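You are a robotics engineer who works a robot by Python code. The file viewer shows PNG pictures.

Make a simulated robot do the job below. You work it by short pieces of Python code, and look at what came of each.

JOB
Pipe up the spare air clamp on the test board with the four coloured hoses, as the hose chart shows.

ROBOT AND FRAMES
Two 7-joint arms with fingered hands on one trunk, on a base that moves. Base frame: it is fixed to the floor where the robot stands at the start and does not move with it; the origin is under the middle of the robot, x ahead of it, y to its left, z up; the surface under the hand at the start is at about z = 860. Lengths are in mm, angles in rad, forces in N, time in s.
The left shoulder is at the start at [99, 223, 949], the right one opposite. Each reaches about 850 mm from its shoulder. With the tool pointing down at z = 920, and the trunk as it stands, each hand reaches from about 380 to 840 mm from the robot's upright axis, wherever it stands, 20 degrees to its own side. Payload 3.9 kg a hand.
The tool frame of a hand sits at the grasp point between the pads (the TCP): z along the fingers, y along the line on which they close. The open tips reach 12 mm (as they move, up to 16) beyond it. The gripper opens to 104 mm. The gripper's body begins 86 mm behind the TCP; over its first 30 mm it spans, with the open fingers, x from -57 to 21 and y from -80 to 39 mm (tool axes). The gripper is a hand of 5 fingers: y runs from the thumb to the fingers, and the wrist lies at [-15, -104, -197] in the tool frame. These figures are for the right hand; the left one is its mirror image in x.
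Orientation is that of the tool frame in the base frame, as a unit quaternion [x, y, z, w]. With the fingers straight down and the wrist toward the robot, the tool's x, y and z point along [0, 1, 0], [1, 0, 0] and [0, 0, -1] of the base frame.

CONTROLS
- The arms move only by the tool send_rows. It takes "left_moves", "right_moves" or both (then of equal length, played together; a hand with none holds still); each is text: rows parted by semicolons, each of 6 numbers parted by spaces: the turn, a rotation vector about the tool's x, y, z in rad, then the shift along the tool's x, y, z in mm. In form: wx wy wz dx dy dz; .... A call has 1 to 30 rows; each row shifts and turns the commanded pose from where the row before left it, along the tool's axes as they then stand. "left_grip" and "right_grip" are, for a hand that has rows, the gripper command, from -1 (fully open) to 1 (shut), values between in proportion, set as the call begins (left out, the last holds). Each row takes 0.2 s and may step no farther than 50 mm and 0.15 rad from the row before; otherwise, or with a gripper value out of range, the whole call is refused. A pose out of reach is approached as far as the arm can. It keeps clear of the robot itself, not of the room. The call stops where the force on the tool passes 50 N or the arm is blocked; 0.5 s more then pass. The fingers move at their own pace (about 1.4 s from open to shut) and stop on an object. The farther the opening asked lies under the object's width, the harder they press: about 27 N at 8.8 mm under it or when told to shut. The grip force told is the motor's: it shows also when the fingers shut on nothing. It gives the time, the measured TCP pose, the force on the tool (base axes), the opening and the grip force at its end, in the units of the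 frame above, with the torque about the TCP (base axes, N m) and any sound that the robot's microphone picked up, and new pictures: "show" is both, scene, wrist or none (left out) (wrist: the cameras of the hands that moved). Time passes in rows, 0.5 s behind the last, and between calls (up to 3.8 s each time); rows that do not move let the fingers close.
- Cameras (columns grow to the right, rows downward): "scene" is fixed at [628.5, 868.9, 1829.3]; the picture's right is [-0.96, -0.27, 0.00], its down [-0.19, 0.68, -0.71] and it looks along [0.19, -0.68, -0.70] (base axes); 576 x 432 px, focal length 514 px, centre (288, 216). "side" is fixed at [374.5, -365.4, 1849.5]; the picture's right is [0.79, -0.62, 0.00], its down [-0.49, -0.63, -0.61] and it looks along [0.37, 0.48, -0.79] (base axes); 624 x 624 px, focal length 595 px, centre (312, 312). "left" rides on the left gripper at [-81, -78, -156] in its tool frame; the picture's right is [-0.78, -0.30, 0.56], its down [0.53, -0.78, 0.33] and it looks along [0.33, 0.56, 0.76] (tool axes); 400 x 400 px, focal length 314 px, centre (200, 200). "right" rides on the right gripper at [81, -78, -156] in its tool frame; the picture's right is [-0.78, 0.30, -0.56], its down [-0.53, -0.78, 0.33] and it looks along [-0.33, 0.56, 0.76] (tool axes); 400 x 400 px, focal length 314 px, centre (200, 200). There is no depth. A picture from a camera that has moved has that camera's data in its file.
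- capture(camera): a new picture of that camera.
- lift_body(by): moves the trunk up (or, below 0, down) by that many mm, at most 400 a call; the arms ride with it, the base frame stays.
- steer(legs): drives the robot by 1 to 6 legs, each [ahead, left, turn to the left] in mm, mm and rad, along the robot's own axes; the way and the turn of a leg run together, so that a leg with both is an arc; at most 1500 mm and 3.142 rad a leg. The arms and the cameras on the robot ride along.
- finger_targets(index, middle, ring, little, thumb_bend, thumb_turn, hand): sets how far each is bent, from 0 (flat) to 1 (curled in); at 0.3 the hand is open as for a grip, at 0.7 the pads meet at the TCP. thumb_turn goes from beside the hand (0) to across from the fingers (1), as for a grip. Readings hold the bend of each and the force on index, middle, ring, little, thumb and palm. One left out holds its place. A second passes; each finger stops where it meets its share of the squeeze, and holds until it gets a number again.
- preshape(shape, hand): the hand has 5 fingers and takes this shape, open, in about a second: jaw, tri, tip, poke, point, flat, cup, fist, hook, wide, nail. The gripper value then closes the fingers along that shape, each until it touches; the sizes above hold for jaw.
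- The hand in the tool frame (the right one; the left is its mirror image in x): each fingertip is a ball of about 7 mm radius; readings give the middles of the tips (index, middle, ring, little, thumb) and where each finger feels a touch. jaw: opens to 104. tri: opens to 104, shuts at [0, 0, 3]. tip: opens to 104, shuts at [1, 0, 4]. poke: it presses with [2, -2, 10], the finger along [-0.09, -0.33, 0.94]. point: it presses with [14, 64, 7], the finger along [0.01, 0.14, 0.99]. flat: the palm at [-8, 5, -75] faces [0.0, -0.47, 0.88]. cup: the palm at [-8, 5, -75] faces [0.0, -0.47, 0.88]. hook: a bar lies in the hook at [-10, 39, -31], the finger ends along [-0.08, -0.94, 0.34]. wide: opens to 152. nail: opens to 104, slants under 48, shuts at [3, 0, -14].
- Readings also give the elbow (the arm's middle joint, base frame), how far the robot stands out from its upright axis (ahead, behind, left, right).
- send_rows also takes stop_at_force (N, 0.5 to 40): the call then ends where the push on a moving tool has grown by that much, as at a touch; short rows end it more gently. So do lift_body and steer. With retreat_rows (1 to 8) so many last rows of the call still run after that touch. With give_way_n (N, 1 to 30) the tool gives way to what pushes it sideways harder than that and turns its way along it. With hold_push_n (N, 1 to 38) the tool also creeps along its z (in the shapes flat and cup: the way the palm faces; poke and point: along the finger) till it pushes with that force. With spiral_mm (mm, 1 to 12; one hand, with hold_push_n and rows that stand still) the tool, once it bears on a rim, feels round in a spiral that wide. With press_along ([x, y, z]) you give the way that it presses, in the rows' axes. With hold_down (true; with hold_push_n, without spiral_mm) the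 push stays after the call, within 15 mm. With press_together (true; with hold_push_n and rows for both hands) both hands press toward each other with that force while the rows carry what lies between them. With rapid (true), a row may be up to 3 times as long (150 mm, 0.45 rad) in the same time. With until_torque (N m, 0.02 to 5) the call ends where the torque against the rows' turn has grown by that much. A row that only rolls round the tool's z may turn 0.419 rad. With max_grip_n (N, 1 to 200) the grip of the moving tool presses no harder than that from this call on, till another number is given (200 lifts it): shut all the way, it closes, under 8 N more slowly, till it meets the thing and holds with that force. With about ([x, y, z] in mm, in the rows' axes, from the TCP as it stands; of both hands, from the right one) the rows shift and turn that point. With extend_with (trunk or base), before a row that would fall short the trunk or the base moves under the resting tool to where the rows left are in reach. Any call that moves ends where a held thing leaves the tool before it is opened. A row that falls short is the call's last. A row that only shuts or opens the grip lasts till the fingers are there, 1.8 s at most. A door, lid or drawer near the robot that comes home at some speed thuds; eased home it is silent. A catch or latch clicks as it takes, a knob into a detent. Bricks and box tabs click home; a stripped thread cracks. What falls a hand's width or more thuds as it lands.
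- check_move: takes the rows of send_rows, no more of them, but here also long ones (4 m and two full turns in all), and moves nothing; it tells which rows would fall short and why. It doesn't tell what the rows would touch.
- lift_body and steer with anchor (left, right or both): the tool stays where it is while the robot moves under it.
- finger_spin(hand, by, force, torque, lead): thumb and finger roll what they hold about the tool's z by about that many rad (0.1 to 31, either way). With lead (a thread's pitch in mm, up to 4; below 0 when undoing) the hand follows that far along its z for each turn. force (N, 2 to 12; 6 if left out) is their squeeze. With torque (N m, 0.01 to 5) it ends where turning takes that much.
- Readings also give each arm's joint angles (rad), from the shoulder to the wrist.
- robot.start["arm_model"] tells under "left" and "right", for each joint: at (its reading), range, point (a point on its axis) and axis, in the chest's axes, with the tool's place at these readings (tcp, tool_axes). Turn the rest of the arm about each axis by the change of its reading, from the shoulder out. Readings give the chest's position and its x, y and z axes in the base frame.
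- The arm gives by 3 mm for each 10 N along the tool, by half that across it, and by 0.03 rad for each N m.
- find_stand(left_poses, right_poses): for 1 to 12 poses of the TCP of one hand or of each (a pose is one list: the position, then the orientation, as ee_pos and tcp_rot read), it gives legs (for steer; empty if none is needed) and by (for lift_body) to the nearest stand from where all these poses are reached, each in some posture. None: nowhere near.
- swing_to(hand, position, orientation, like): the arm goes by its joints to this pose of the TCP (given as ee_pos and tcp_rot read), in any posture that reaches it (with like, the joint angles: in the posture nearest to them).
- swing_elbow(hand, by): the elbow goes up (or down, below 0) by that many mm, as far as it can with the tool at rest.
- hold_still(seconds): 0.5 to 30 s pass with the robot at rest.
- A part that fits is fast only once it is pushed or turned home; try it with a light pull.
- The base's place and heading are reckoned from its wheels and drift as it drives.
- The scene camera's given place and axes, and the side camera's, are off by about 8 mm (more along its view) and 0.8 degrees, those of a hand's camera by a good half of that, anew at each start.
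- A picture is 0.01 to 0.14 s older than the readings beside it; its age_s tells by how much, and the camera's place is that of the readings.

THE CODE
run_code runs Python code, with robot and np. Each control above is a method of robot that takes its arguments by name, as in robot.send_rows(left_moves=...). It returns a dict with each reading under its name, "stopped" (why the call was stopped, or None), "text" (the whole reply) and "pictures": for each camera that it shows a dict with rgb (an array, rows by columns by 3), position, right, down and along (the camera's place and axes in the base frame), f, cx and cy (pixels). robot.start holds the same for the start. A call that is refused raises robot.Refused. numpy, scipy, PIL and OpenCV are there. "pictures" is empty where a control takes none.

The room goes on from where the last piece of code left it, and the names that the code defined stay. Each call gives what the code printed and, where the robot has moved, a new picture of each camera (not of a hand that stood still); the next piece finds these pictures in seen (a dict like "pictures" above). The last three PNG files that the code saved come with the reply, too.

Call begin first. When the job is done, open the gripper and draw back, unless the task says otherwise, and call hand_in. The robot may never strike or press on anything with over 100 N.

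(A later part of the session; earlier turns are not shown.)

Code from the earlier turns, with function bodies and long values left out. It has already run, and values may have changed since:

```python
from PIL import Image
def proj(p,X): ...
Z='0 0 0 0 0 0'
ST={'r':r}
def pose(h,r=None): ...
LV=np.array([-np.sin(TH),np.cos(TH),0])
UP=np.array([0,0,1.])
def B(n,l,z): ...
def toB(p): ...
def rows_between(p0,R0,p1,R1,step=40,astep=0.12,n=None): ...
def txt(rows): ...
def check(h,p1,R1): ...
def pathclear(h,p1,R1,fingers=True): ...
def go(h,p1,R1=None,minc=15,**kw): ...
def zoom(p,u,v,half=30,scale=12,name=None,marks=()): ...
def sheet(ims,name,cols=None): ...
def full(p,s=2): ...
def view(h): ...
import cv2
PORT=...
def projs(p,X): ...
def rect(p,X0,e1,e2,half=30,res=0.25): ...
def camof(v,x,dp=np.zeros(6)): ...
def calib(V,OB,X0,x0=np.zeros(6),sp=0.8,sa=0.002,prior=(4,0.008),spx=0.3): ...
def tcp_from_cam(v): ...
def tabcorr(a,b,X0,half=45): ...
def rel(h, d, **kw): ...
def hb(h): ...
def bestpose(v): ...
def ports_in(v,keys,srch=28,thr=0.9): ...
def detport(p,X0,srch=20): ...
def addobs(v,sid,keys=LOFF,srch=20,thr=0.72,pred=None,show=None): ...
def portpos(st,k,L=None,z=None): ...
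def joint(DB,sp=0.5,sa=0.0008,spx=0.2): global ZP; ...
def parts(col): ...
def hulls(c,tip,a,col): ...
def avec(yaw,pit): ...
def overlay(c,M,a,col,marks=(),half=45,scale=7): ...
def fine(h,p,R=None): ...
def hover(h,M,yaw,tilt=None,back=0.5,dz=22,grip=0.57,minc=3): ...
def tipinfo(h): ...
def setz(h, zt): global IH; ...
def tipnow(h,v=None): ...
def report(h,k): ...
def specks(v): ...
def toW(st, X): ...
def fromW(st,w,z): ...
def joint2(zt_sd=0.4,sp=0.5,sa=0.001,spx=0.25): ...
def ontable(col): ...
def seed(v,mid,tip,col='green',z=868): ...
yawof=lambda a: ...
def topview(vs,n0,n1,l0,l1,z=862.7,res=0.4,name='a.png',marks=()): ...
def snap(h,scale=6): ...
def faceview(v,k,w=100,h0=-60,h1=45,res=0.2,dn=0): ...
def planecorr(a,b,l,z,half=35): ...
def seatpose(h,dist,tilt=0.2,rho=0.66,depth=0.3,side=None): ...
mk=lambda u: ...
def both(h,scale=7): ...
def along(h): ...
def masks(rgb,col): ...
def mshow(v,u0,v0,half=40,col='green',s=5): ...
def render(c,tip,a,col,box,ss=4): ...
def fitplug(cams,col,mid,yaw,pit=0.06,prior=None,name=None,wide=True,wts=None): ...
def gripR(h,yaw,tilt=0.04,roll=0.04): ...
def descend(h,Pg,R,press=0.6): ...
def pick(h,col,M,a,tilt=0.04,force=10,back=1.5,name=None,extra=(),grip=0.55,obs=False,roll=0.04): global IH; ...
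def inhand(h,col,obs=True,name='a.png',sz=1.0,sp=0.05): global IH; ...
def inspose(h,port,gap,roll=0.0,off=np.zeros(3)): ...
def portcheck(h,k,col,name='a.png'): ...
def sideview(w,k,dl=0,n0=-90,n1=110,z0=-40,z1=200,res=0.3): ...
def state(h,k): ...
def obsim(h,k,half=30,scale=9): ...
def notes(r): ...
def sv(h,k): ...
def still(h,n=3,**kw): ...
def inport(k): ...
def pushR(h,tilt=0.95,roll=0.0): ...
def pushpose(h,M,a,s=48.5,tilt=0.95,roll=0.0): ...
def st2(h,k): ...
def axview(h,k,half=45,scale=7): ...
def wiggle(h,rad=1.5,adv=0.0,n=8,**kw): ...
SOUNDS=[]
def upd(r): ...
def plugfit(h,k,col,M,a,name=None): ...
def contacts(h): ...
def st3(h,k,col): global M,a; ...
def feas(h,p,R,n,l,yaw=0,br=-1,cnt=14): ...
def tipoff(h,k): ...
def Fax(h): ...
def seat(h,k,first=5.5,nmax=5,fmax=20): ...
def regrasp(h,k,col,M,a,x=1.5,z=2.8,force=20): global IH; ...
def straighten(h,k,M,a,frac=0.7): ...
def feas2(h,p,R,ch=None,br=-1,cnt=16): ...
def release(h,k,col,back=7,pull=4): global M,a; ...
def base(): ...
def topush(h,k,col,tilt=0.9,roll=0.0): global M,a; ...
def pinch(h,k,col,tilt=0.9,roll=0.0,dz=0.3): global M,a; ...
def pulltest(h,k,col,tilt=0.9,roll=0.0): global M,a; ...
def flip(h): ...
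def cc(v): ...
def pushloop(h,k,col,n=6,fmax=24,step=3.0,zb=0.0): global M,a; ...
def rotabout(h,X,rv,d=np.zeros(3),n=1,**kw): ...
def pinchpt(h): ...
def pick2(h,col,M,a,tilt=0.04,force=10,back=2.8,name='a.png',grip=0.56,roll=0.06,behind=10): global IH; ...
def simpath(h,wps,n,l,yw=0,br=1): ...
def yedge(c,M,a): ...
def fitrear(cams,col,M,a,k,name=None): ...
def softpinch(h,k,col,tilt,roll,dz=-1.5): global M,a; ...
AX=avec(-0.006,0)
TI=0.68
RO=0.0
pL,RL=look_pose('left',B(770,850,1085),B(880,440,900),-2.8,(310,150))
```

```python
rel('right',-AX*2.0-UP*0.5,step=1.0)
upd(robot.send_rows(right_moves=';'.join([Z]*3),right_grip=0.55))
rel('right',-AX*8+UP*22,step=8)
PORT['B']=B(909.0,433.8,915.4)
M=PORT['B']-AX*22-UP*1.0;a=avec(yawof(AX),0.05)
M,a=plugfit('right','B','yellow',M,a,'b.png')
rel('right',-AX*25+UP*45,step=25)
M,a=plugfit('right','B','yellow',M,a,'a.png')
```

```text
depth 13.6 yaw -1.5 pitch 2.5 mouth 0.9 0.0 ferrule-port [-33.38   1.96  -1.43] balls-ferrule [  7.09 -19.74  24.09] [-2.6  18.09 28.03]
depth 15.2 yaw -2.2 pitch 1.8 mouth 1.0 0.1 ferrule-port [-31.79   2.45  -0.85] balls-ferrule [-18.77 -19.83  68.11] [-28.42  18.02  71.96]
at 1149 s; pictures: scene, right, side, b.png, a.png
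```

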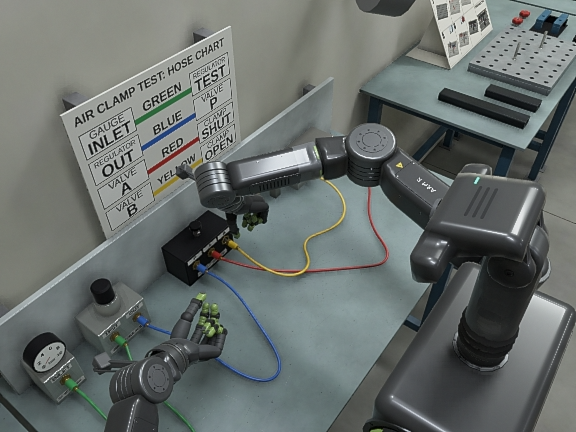

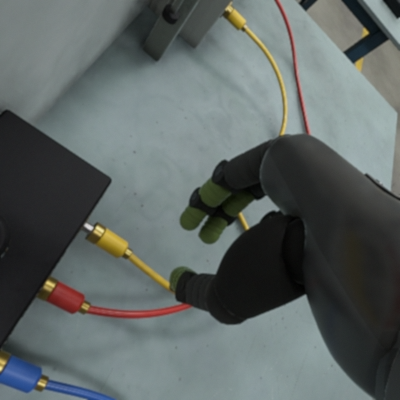

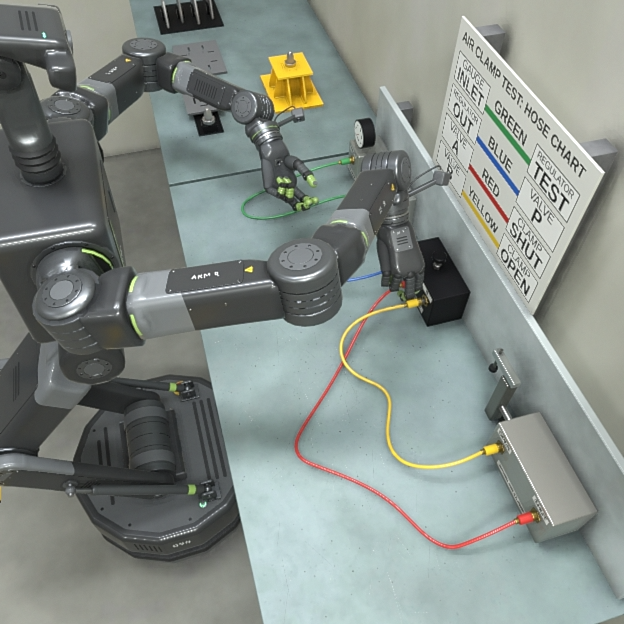

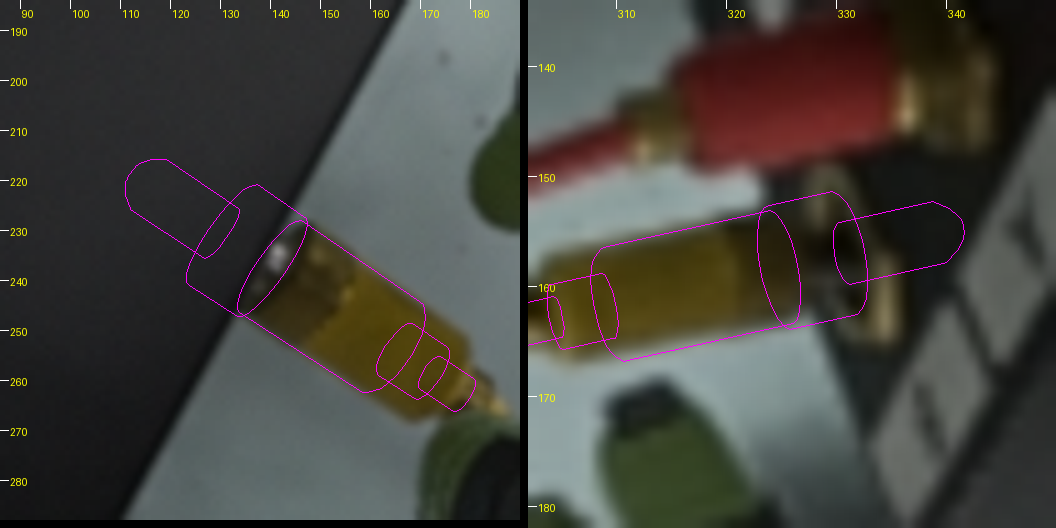

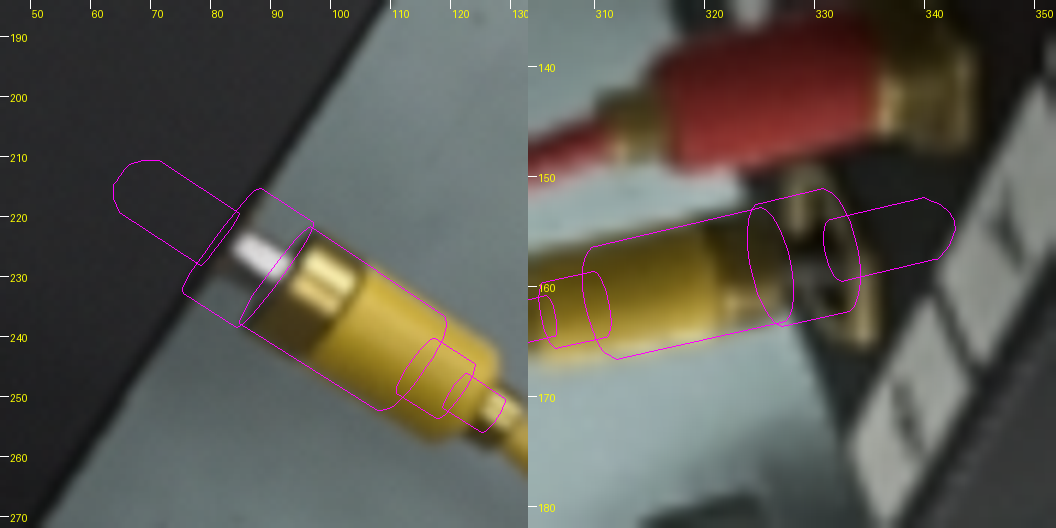

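```python
v0=view('right');w0=view('left')
still('right',3)
v1=view('right');w1=view('left')
def cr(c,x,y,h,s): return Image.fromarray(c['rgb'][y-h:y+h,x-h:x+h]).resize((2*h*s,2*h*s),Image.BICUBIC)
sheet([cr(v0,105,238,35,5),cr(v1,105,238,35,5),cr(w0,318,156,25,7),cr(w1,318,156,25,7)],'a.png')
g=lambda c,b:np.float32(c['rgb'][b[1]:b[3],b[0]:b[2]].astype(float)@[0.5,0.5,-0.8])
for A_,B_,b in [(v0,v1,(80,210,144,266)),(v0,v1,(30,270,94,326)),(w0,w1,(296,150,328,174)),(w0,w1,(308,128,348,150))]:
    wm=np.eye(2,3,dtype=np.float32)
    try: print(cv2.findTransformECC(g(A_,b),g(B_,b),wm,cv2.MOTION_TRANSLATION)[1][:,2])
    except Exception as e: print('fail')
```

```text
[0.05 0.11]
[0.02 0.03]
[-0.31  0.06]
[-0.11  0.16]
at 1150 s; pictures: scene, side, a.png
```

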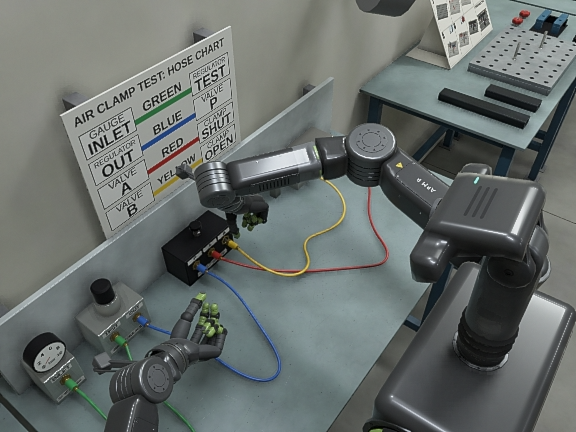

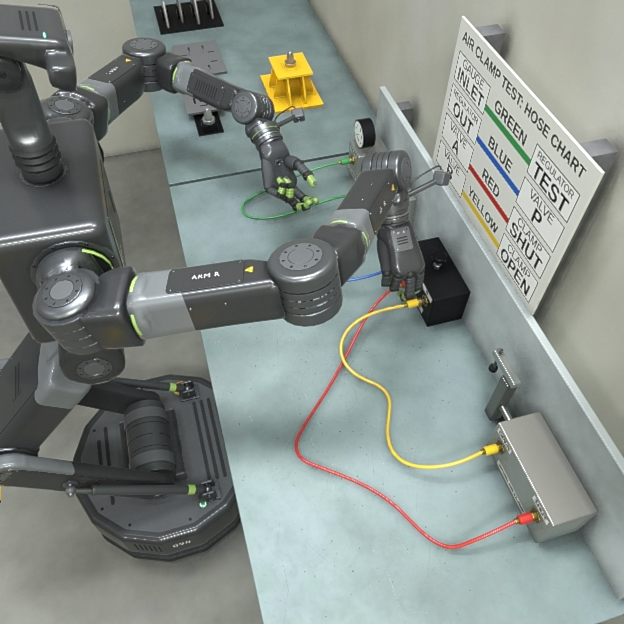

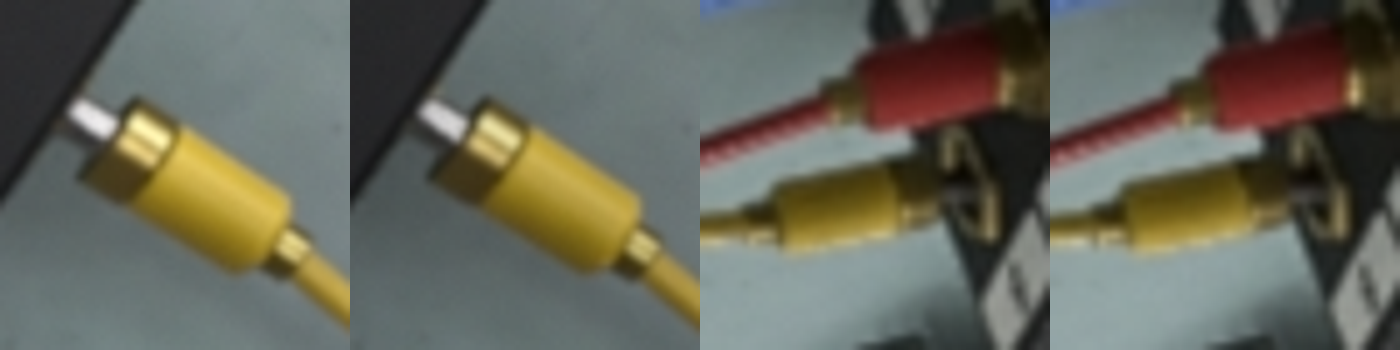

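```python
def yedge(c,M,a):
    u=c['position']-M;u-=a*(u@a);u/=np.linalg.norm(u);w=np.cross(a,u)
    ss=np.arange(6,44,0.25);P_=[]
    for t in np.linspace(-0.85,0.85,11):
        X=M+a*(30-ss)[:,None]+7.4*(np.cos(t)*u+np.sin(t)*w)
        uv=(projs(c,X)-0.5).astype(np.float32)
        px=cv2.remap(c['rgb'].astype(np.float32),uv[None,:,0],uv[None,:,1],cv2.INTER_LINEAR)[0]
        P_.append((px[:,0]+px[:,1])/2-1.3*px[:,2])
    prof=np.percentile(P_,25,axis=0)
    best=max((prof[i:i+24].mean()-prof[i-16:i].mean(),ss[i]) for i in range(16,len(ss)-24))
    return 22-best[1]+0.12,best[0]
M=PORT['B']-AX*24-UP*1.0+LV*1;a=avec(yawof(AX)-0.03,0.04)
M,a=plugfit('right','B','yellow',M,a,'b.png')
p,R=pose('right')
go('right',B(780,400,1040),gripR('right',np.radians(18),0.3,0))
pF,RF=B(690,350,1080),gripR('right',np.radians(30),0.4,0)
rowsR=list(rows_between(*pose('right'),pF,RF,40,0.12));n=len(rowsR)
RLc=pose('left')[1];rowsL=[np.r_[0,0,0,RLc.inv().apply(LV*110/n)]]*n
if 110/n<45: upd(robot.send_rows(right_moves=txt(rowsR),left_moves=txt(rowsL)))
else: go('right',pF,RF);rel('left',LV*110)
flip('right')
rel('left',-LV*110)
print(toB(pose('left')[0]),toB(pL))
```

```text
depth 15.1 yaw -2.7 pitch 1.8 mouth 0.9 0.1 ferrule-port [-31.88   2.56  -0.89] balls-ferrule [-18.56 -19.96  68.15] [-28.22  17.89  72.01]
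[ 2.15  1.04 -1.83  2.4   1.2  -1.74  2.45] [ 2.15  1.04 -1.83  2.4  -1.94  1.74 -0.69]
[2.103, 1.038, -1.778, 2.396, -1.95, 1.758, -0.696]
[ 739.04  663.21 1047.5 ] [ 739.02  663.56 1049.51]
at 1160 s; pictures: scene, right, side, b.png
```

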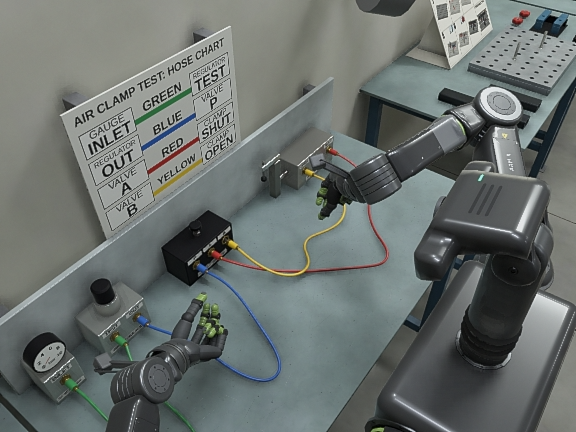

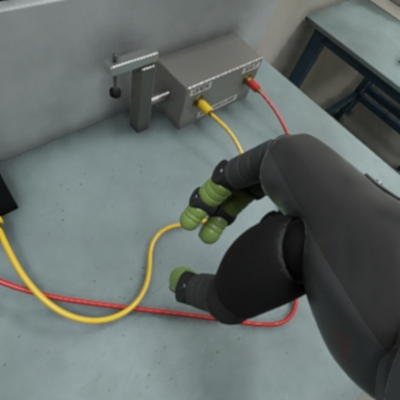

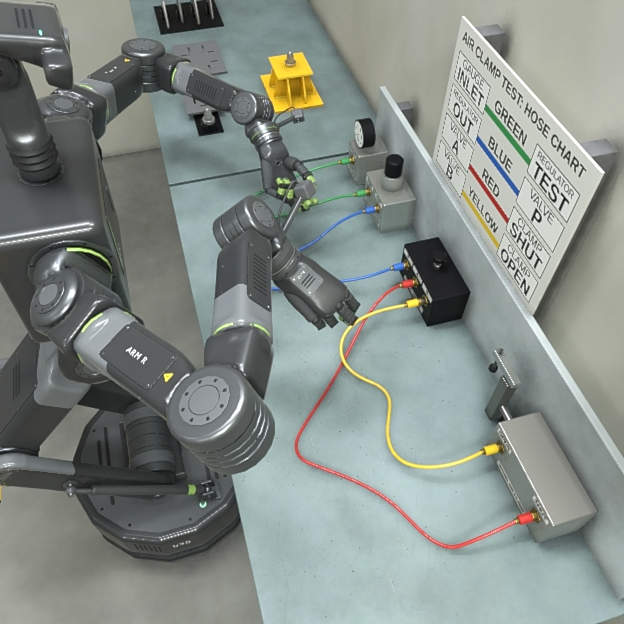

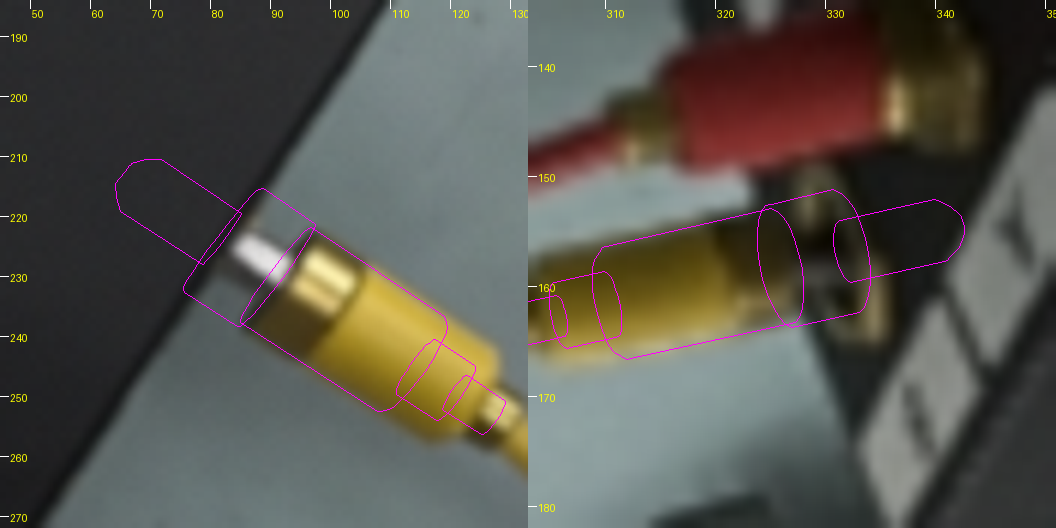

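```python
def yedge(c,M,a):
    u=c['position']-M;u-=a*(u@a);u/=np.linalg.norm(u);w=np.cross(a,u)
    ss=np.arange(6,44,0.25);P_=[]
    for t in np.linspace(-0.85,0.85,11):
        X=M+a*(30-ss)[:,None]+7.4*(np.cos(t)*u+np.sin(t)*w)
        uv=(projs(c,X)-0.5).astype(np.float32)
        px=cv2.remap(c['rgb'].astype(np.float32),uv[None,:,0],uv[None,:,1],cv2.INTER_LINEAR)[0]
        P_.append((px[:,0]+px[:,1])/2-1.3*px[:,2])
    prof=np.clip(np.percentile(P_,25,axis=0),0,None)
    best=max((prof[i:i+24].mean()-prof[i-16:i].mean(),ss[i]) for i in range(16,len(ss)-24))
    return 22-best[1]+0.12,best[0]
M=PORT['B']-AX*24-UP*1.0+LV*1;a=avec(yawof(AX)-0.03,0.04)
M,a=fitrear([cc(v1),cc(w1)],'yellow',M,a,'B','a.png')
```

```text
depth 7.1 yaw -3.0 pitch 3.7 mouth 0.5 0.3
at 1160 s; pictures: a.png
```

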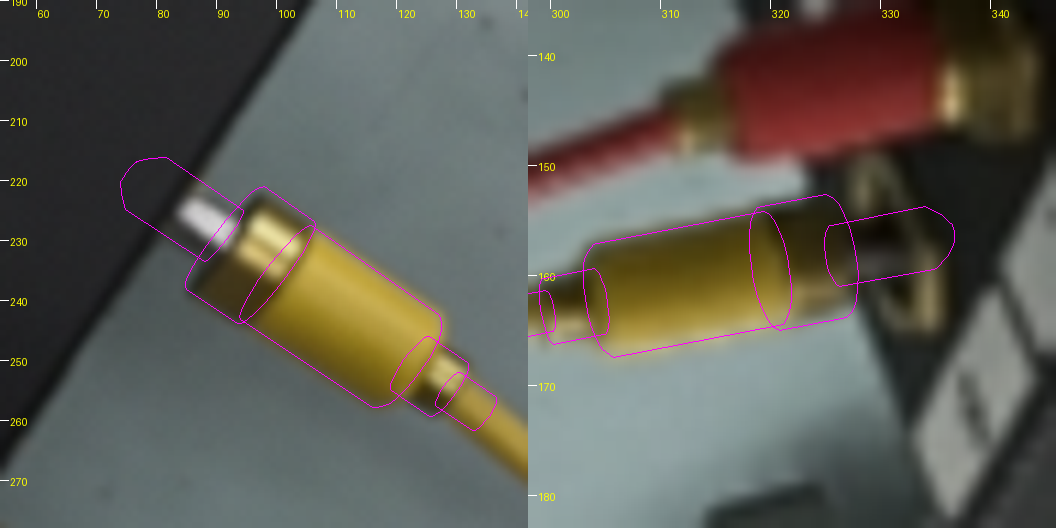

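```python
PORT['B']=B(909.0,434.0,915.2)
h='right';p,R=pushpose(h,M,a,49,TI,RO)
t=check(h,p+UP*55-AX*40,R);print(t[:40])
go(h,p+UP*55-AX*40,R,minc=3)
upd(robot.preshape(shape='tip',hand=h))
upd(robot.send_rows(**{h+'_moves':';'.join([Z]*2),h+'_grip':0.58}))
t=check(h,p,R);print(t[:40])
go(h,p+UP*14-AX*6,R,minc=0)
M,a=plugfit(h,'B','yellow',M,a,'a.png');print(ST['r'][h+'_joint angles']);hb(h)
v=view('right');w=view('left');MA=PORT['B']+LV*49.9+AX*0.3-AX*16.3
sheet([overlay(cc(v),MA,AX,'red',half=50,scale=6),overlay(cc(w),MA,AX,'red',half=25,scale=12)],'b.png')
```

```text
every row is in reach
right fingertips a
every row is in reach
right fingertips a
depth 6.7 yaw -2.4 pitch 3.4 mouth 0.1 0.6 ferrule-port [-40.23   2.01  -1.87] balls-ferrule [ -6.78 -19.02  12.16] [-7.8  17.18 13.99]
[1.709, 0.346, -2.028, 1.635, -2.232, 1.693, 0.04]
right B [857.64 433.43 929.4 ] F [ 0.56 -0.32  0.  ] w 20.8 gf 0.0 ff [0.0, 0.1, 0.0, 0.0, 0.0, 0.0] []
at 1166 s; pictures: scene, right, side, a.png, b.png
```

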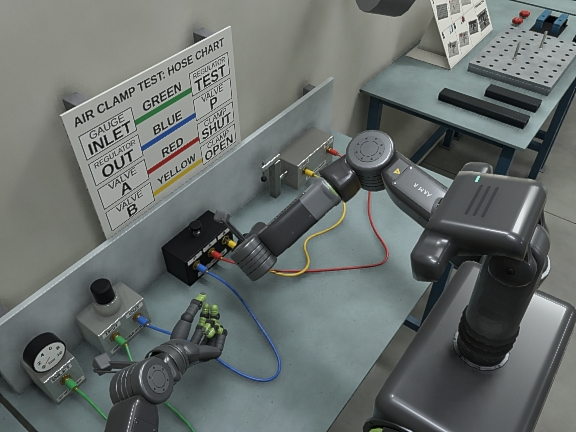

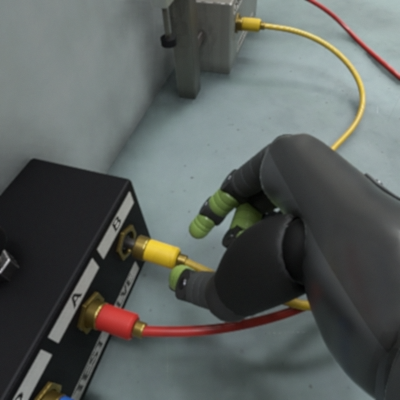

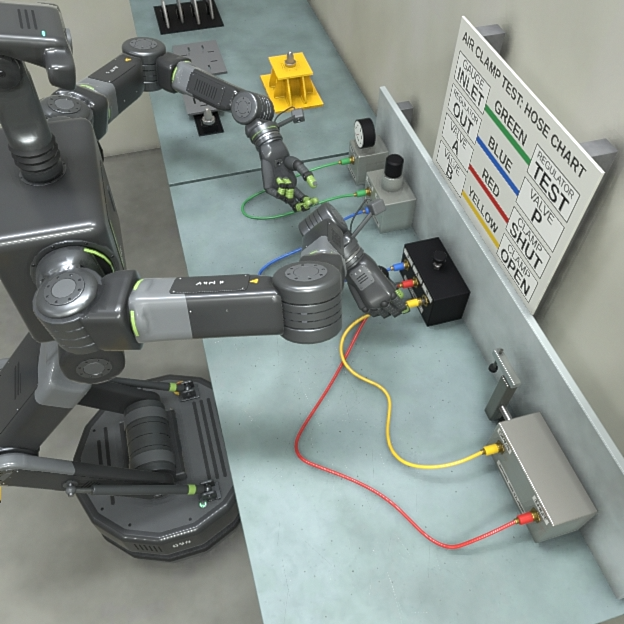

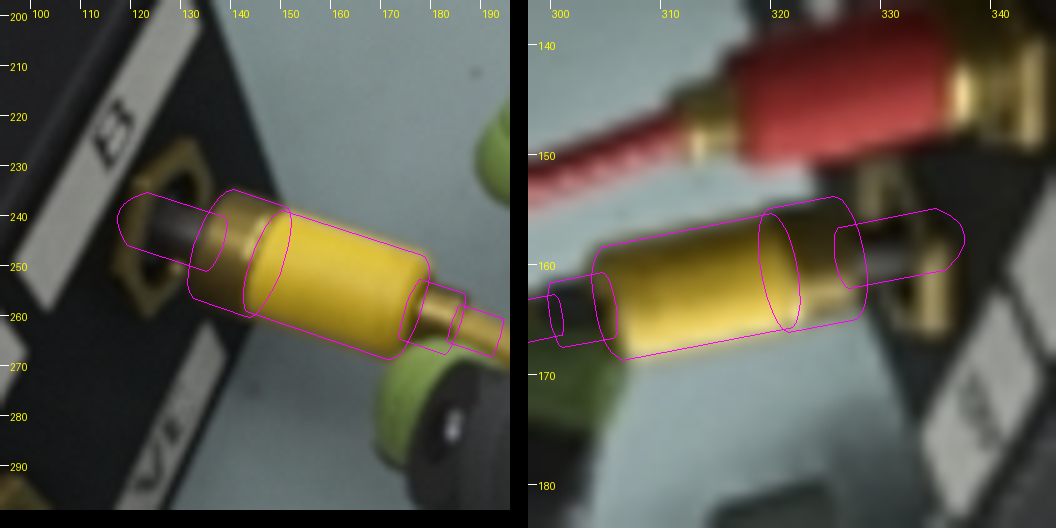

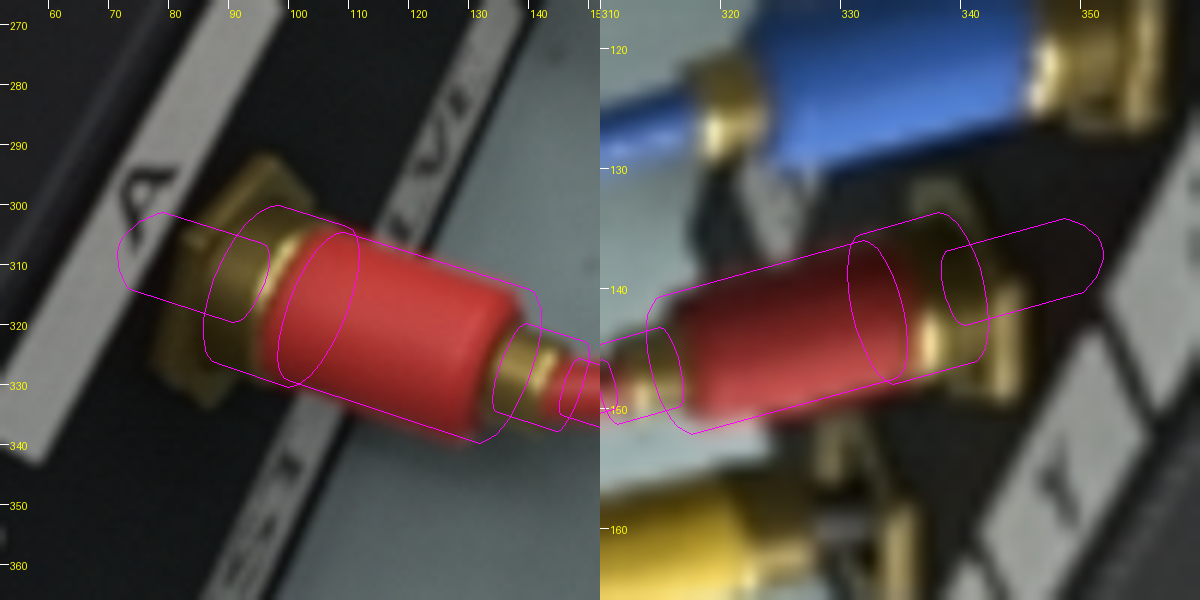

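```python
p,R=pushpose(h,M,a,49,TI,RO)
fine(h,p-UP*1.6,R);fine(h,p-UP*1.6)
M,a=plugfit(h,'B','yellow',M,a);hb(h)
pp,RR=bestpose(view(h));T=np.array(ST['r'][h+'_fingertips'])[[0,4]];d=np.mean([pp+RR.apply(t) for t in T],axis=0)-(M-a*17)
cor=np.array([-1.3,-0.5,-2.3])-toB(d);print('cor',cor)
if np.abs(cor).max()>0.5 and np.abs(cor).max()<4: rel(h,B(*cor),step=2);M,a=plugfit(h,'B','yellow',M,a)
upd(robot.send_rows(right_moves=';'.join([Z]*8),right_grip=1.0,max_grip_n=8))
st3(h,'B','yellow');cs=[contacts(h)]
for i in range(2):still(h,1);cs.append(contacts(h))
print(cs[-2:])
if all(x is not None for c in cs for x in c): print('mean contact z',np.mean([x[2] for c in cs for x in c]).round(2))
M,a=plugfit(h,'B','yellow',M,a,'a.png')
```

```text
depth 6.0 yaw -2.0 pitch 3.5 mouth -0.4 0.4 ferrule-port [-40.89   1.3   -2.09] balls-ferrule [  0.27 -19.37  -2.88] [-0.73 16.83 -1.07]
right B [865.44 433.32 914.9 ] F [1.02 0.41 0.7 ] w 20.8 gf 0.0 ff [0.1, 0.1, 0.1, 0.0, 0.0, 0.1] []
cor [-1.07  0.77 -0.33]
depth 6.6 yaw -1.1 pitch 4.0 mouth -0.5 0.4 ferrule-port [-40.3    0.54  -2.46] balls-ferrule [ -1.4  -18.    -3.64] [-2.43 18.2  -1.83]
F [-0.51 -0.15 -0.06] ff [4.5 4.1] gf 4.2 contacts [-0.55  4.1   0.69] [ 0.44 -6.5   0.39]
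depth 6.2 yaw 2.1 pitch 4.4 mouth -0.2 -0.1 ferrule-port [-40.68  -1.49  -3.19] balls-ferrule [-0.18 -7.98 -2.19] [-1.99 10.72 -1.9 ]
[[array([0.31, 3.9 , 0.74]), array([ 0.68, -5.4 , -0.06])], [array([0.69, 4.4 , 0.27]), array([ 1.24, -5.1 ,  0.52])]]
mean contact z 0.43
depth 6.3 yaw 2.5 pitch 5.1 mouth -0.1 0.0 ferrule-port [-40.54  -1.68  -3.58] balls-ferrule [-0.32 -7.79 -1.8 ] [-2.13 10.92 -1.5 ]
at 1171 s; pictures: scene, right, side, a.png
```

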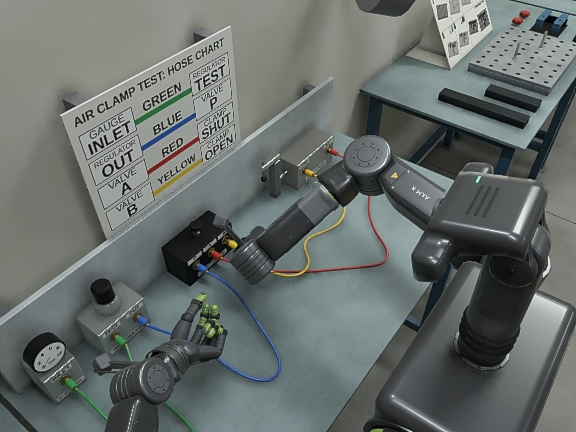

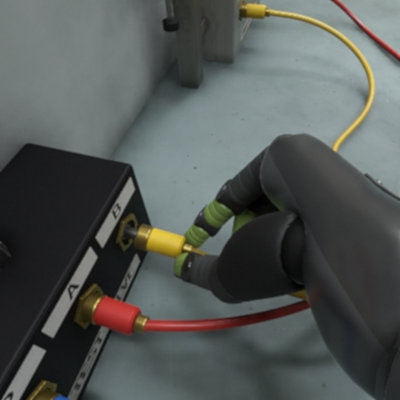

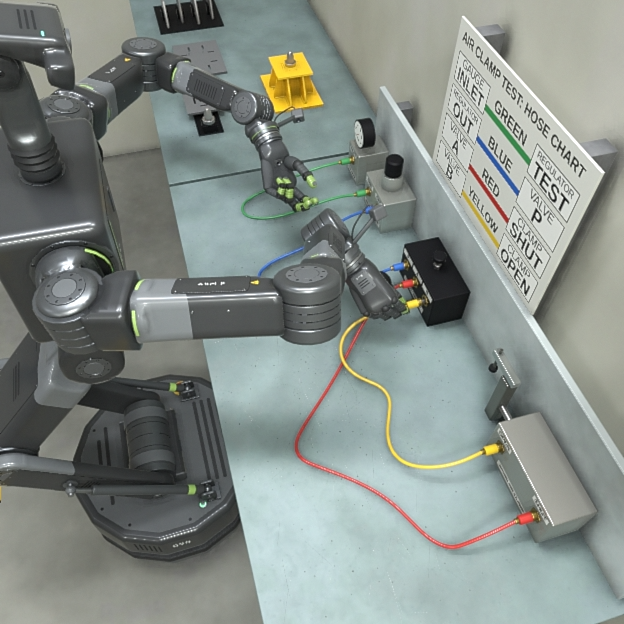

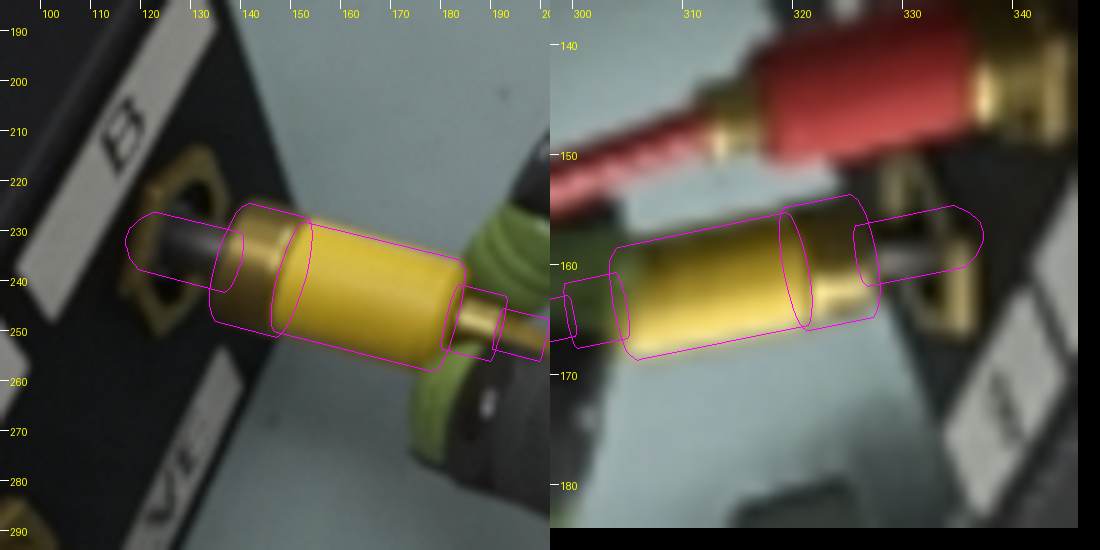

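```python
rel(h,LV*1.2+UP*2.8+AX*1.3,step=1.5);st3(h,'B','yellow')
rel(h,AX*1.5+UP*0.2,step=1.5);st3(h,'B','yellow')
rel(h,AX*1.2+UP*0.3,step=1.5,max_grip_n=17);st3(h,'B','yellow')
still(h,2);st3(h,'B','yellow')
```

```text
F [-4.2   0.26  0.  ] ff [8.1 6.5] gf 8.1 contacts [0.72 3.3  0.41] [ 1.13 -6.01  0.46]
depth 4.1 yaw -1.6 pitch -1.2 mouth 0.5 -0.1 ferrule-port [-42.86   2.     0.76] balls-ferrule [  1.81 -10.3   -4.87] [-0.57  8.31 -5.27]
F [-5.46 -0.35 -0.4 ] ff [9.7 7.6] gf 7.9 contacts [ 0.63  3.49 -0.3 ] [ 0.91 -6.31 -0.36]
depth 7.2 yaw 3.6 pitch 2.9 mouth -0.4 0.4 ferrule-port [-39.67  -2.69  -1.62] balls-ferrule [-0.24 -6.98 -0.77] [-2.59 11.64 -1.2 ]
F [-5.31 -1.26 -0.1 ] ff [18.  13.6] gf 17.1 contacts [0.4  3.9  0.01] [ 0.42 -4.9   1.04]
depth 9.5 yaw 4.7 pitch 1.8 mouth 0.3 0.5 ferrule-port [-37.33  -2.56  -0.7 ] balls-ferrule [-0.82 -6.91 -0.99] [-3.2  10.01 -1.21]
F [-3.53 -1.17  0.16] ff [18.  13.7] gf 16.3 contacts [0.52 3.8  0.5 ] [-0.25 -4.7   0.12]
depth 9.6 yaw 3.5 pitch 1.8 mouth -0.1 0.5 ferrule-port [-37.31  -2.13  -0.67] balls-ferrule [-0.84 -7.22 -0.99] [-3.23  9.7  -1.21]
at 1174 s; pictures: scene, right, side
```

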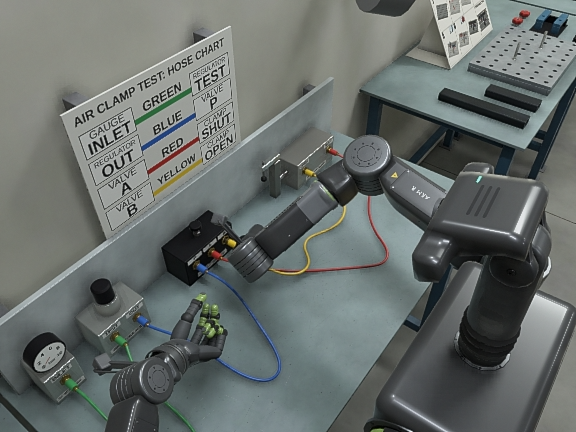

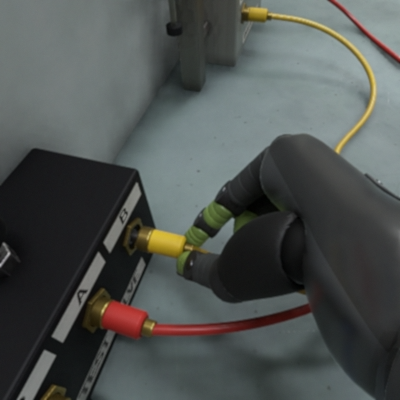

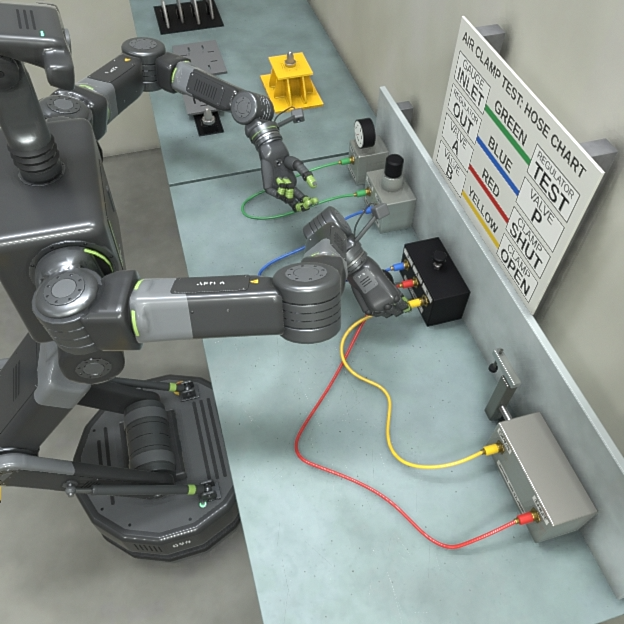

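```python
rel(h,LV*1.0+AX*1.2+UP*0.4,step=1.7,max_grip_n=25);st3(h,'B','yellow')
ok=False
if min(np.array(ST['r']['right_finger forces'])[[0,4]])>5: ok=pushloop(h,'B','yellow',n=8,fmax=24,zb=0.5)
print(ok,SOUNDS[-1])
M,a=plugfit(h,'B','yellow',M,a,'a.png')
```

```text
F [-4.42 -2.42 -0.6 ] ff [25.  18.8] gf 25.3 contacts [0.2  3.6  0.11] [ 0.24 -4.4   0.77]
depth 8.7 yaw 2.3 pitch -2.6 mouth 0.1 0.4 ferrule-port [-38.23  -1.13   2.21] balls-ferrule [ 0.1  -8.22 -3.86] [-2.27  8.7  -4.08]
F [-6.98 -1.39 -0.4 ] ff [26.1 18.5] gf 24.8 contacts [0.39 3.5  0.65] [ 0.55 -4.6   0.25]
depth 8.3 yaw 1.3 pitch -2.1 mouth -0.1 0.2 ferrule-port [-38.67  -0.79   1.65] balls-ferrule [ 0.22 -8.09 -3.07] [-2.12  8.83 -3.3 ]
F [-11.46  -2.86  -0.3 ] ff [27.5 18.4] gf 25.1 contacts [1.31 3.69 1.12] [ 0.03 -4.49  1.37]
depth 8.6 yaw -1.3 pitch -2.4 mouth 0.1 -0.0 ferrule-port [-38.3    1.23   1.6 ] balls-ferrule [ 1.18 -9.09 -4.57] [-1.14  7.83 -4.8 ]
F [-15.28  -2.99  -0.7 ] ff [29.3 18.7] gf 25.1 contacts [1.03 3.19 0.52] [-0.54 -4.39  0.79]
depth 10.5 yaw 0.7 pitch -0.8 mouth -0.2 -0.0 ferrule-port [-36.5   -0.47   0.46] balls-ferrule [ 1.1  -8.16 -3.28] [-1.19  8.77 -3.53]
   >> ['heard: snap']
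F [-15.58  -3.87   0.5 ] ff [30.4 18.6] gf 25.0 contacts [1.21 3.09 0.28] [-0.17 -4.8   0.32]
depth 13.1 yaw -1.6 pitch -0.5 mouth 0.8 0.7 ferrule-port [-33.87   1.95   1.  ] balls-ferrule [ 2.71 -9.93 -4.45] [-0.05  7.7  -4.55]
True (1177.2, ['heard: snap'])
depth 13.0 yaw -2.2 pitch -1.4 mouth 0.7 0.3 ferrule-port [-33.99   2.17   1.17] balls-ferrule [  2.83 -10.15  -4.62] [ 0.07  7.48 -4.72]
at 1177 s; pictures: scene, right, side, a.png
```

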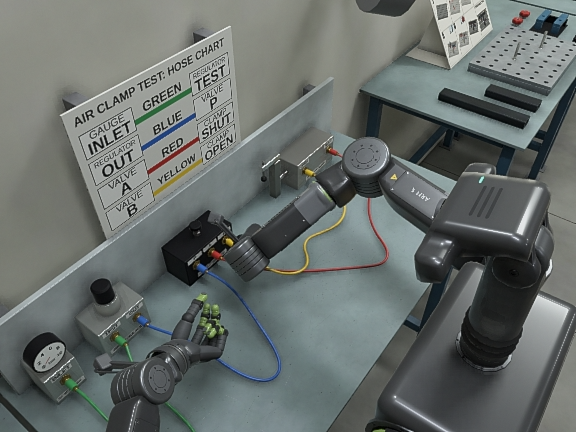

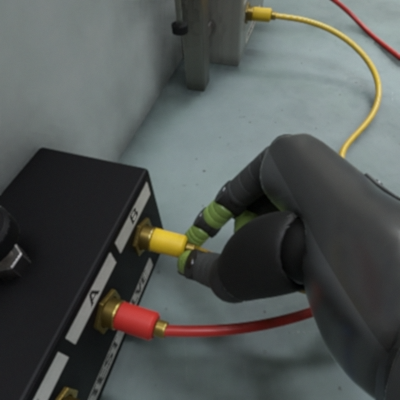

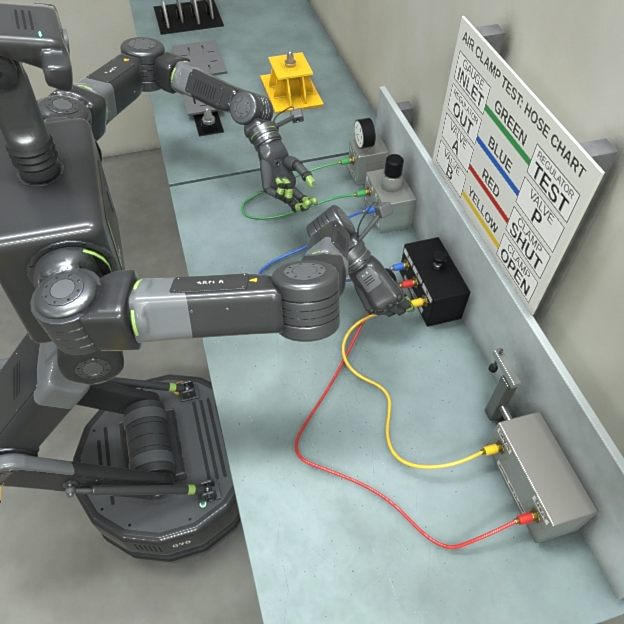

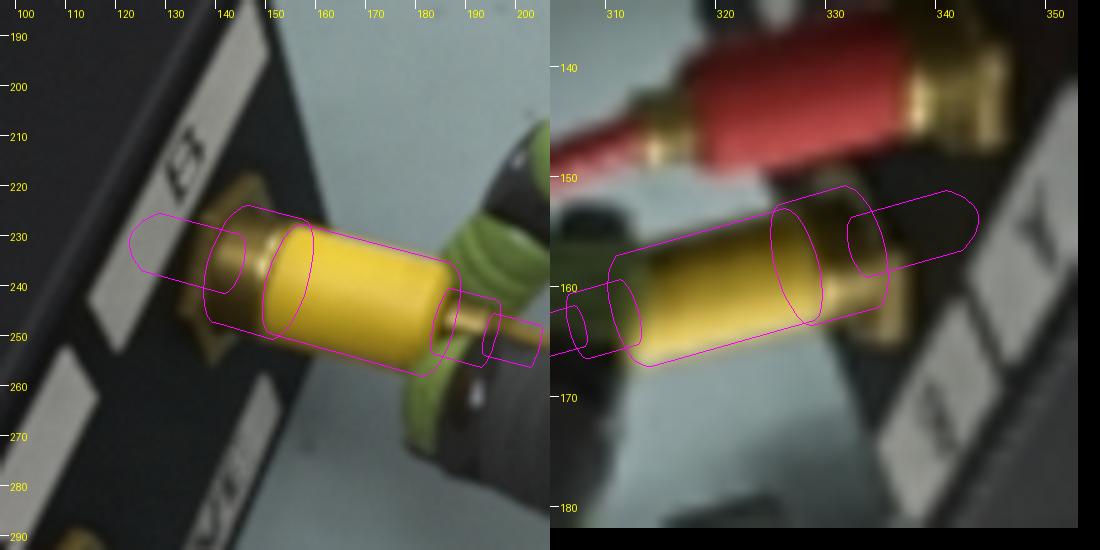

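```python
release('right','B','yellow',back=8.5,pull=4.5)
rel('right',-AX*45+UP*50,step=25)
go('right',B(770,470,985),gripR('right',np.radians(22),0.5,0))
still('right',2)
v=view('right');Image.fromarray(v['rgb']).crop((0,40,240,320)).resize((720,840),Image.BICUBIC).save('b.png')
print([s for s in SOUNDS if 'heard' in s[1][0]])
```

```text
right B [872.64 435.24 916.  ] F [-0.06 -1.75  1.2 ] w 0.0 gf 25.2 ff [25.3, 0.0, 0.0, 0.1, 18.1, 0.0] []
pull 7.8
depth 15.3 yaw -0.2 pitch 4.4 mouth -0.8 -0.2 ferrule-port [-31.6   -0.51  -2.62] balls-ferrule [-12.52 -15.65  21.63] [-13.07  22.46  22.07]
[(317.1, ['heard: snap']), (354.9, ['heard: snap']), (508.0, ['heard: snap']), (588.9, ['heard: snap']), (792.1, ['heard: snap']), (965.0, ['heard: snap']), (1074.4, ['heard: snap']), (1177.2, ['heard: snap'])]
at 1185 s; pictures: scene, right, side, a.png, b.png
```

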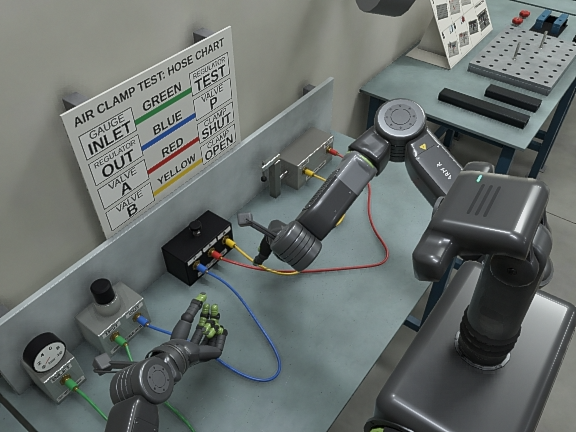

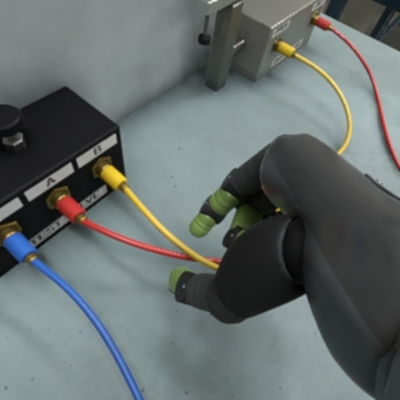

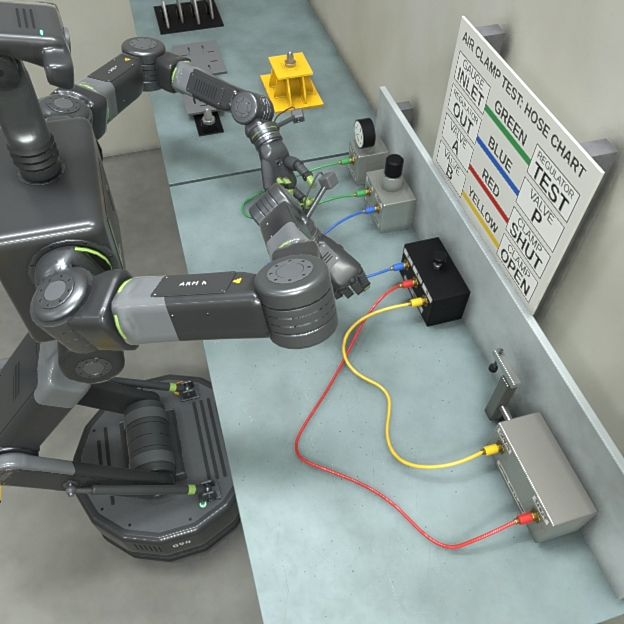

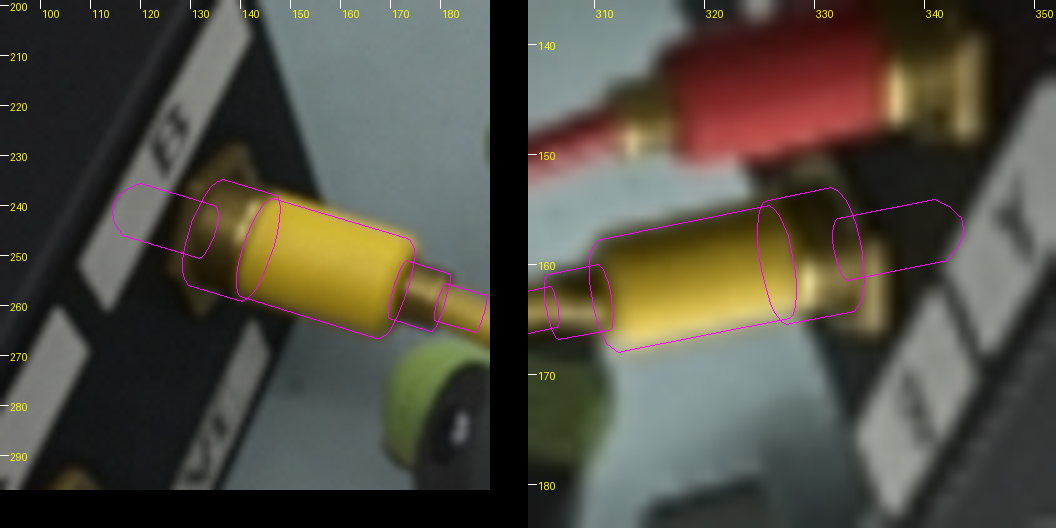

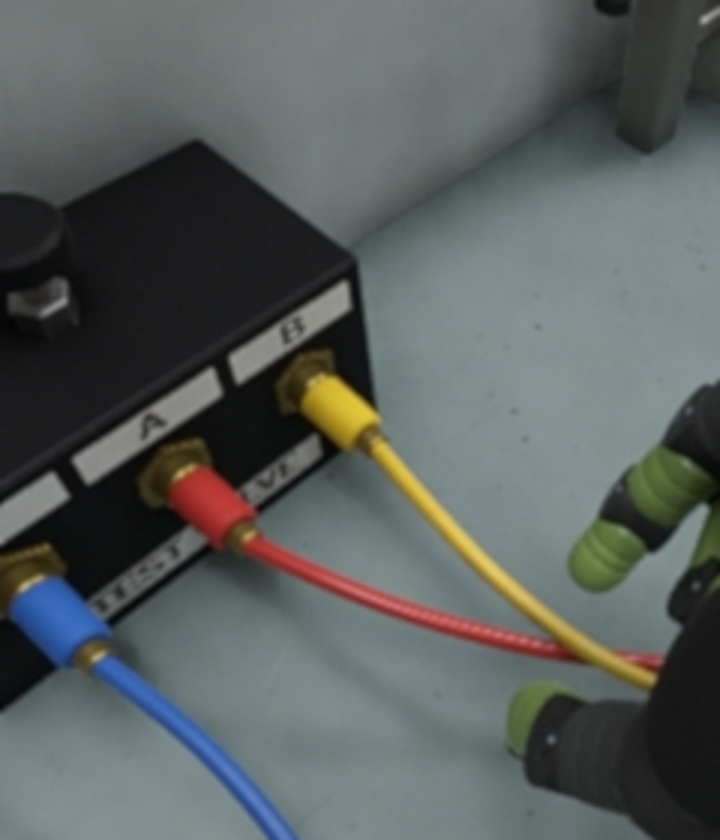

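```python
pR,RR_=B(770,150,1000),gripR('right',np.radians(15),0.45,0)
t=check('right',pR,RR_);print(t[:40])
if not t.startswith('every'): pR=B(740,230,1000);print(check('right',pR,RR_)[:40])
go('right',B(740,380,1020),gripR('right',np.radians(20),0.5,0));go('right',pR,RR_)
go('left',B(720,760,1080),gripR('left',np.radians(-30),0.4,0))
go('left',B(770,770,1000),gripR('left',np.radians(-20),0.45,0))
still('left',2)
vl=view('left');vr=view('right')
def crp(v,k,h=32,s=6):
    c=cc(v);x,y=proj(c,PORT[k]-AX*12);return Image.fromarray(c['rgb']).crop((int(x-h*1.2),int(y-h*1.2),int(x+h*1.2),int(y+h*1.2))).resize((330,330),Image.BICUBIC)
sheet([crp(vl,'INLET',38),crp(vl,'TEST',38),crp(vl,'OUT',38)],'a.png');sheet([crp(vr,'OPEN',38),crp(vr,'SHUT',38)],'b.png')
```

```text
every row is in reach
right fingertips a
off by [-1.34 -3.61  0.8 ] 0.003350763922189588
at 1194 s; pictures: scene, right, left, side, a.png, b.png
```

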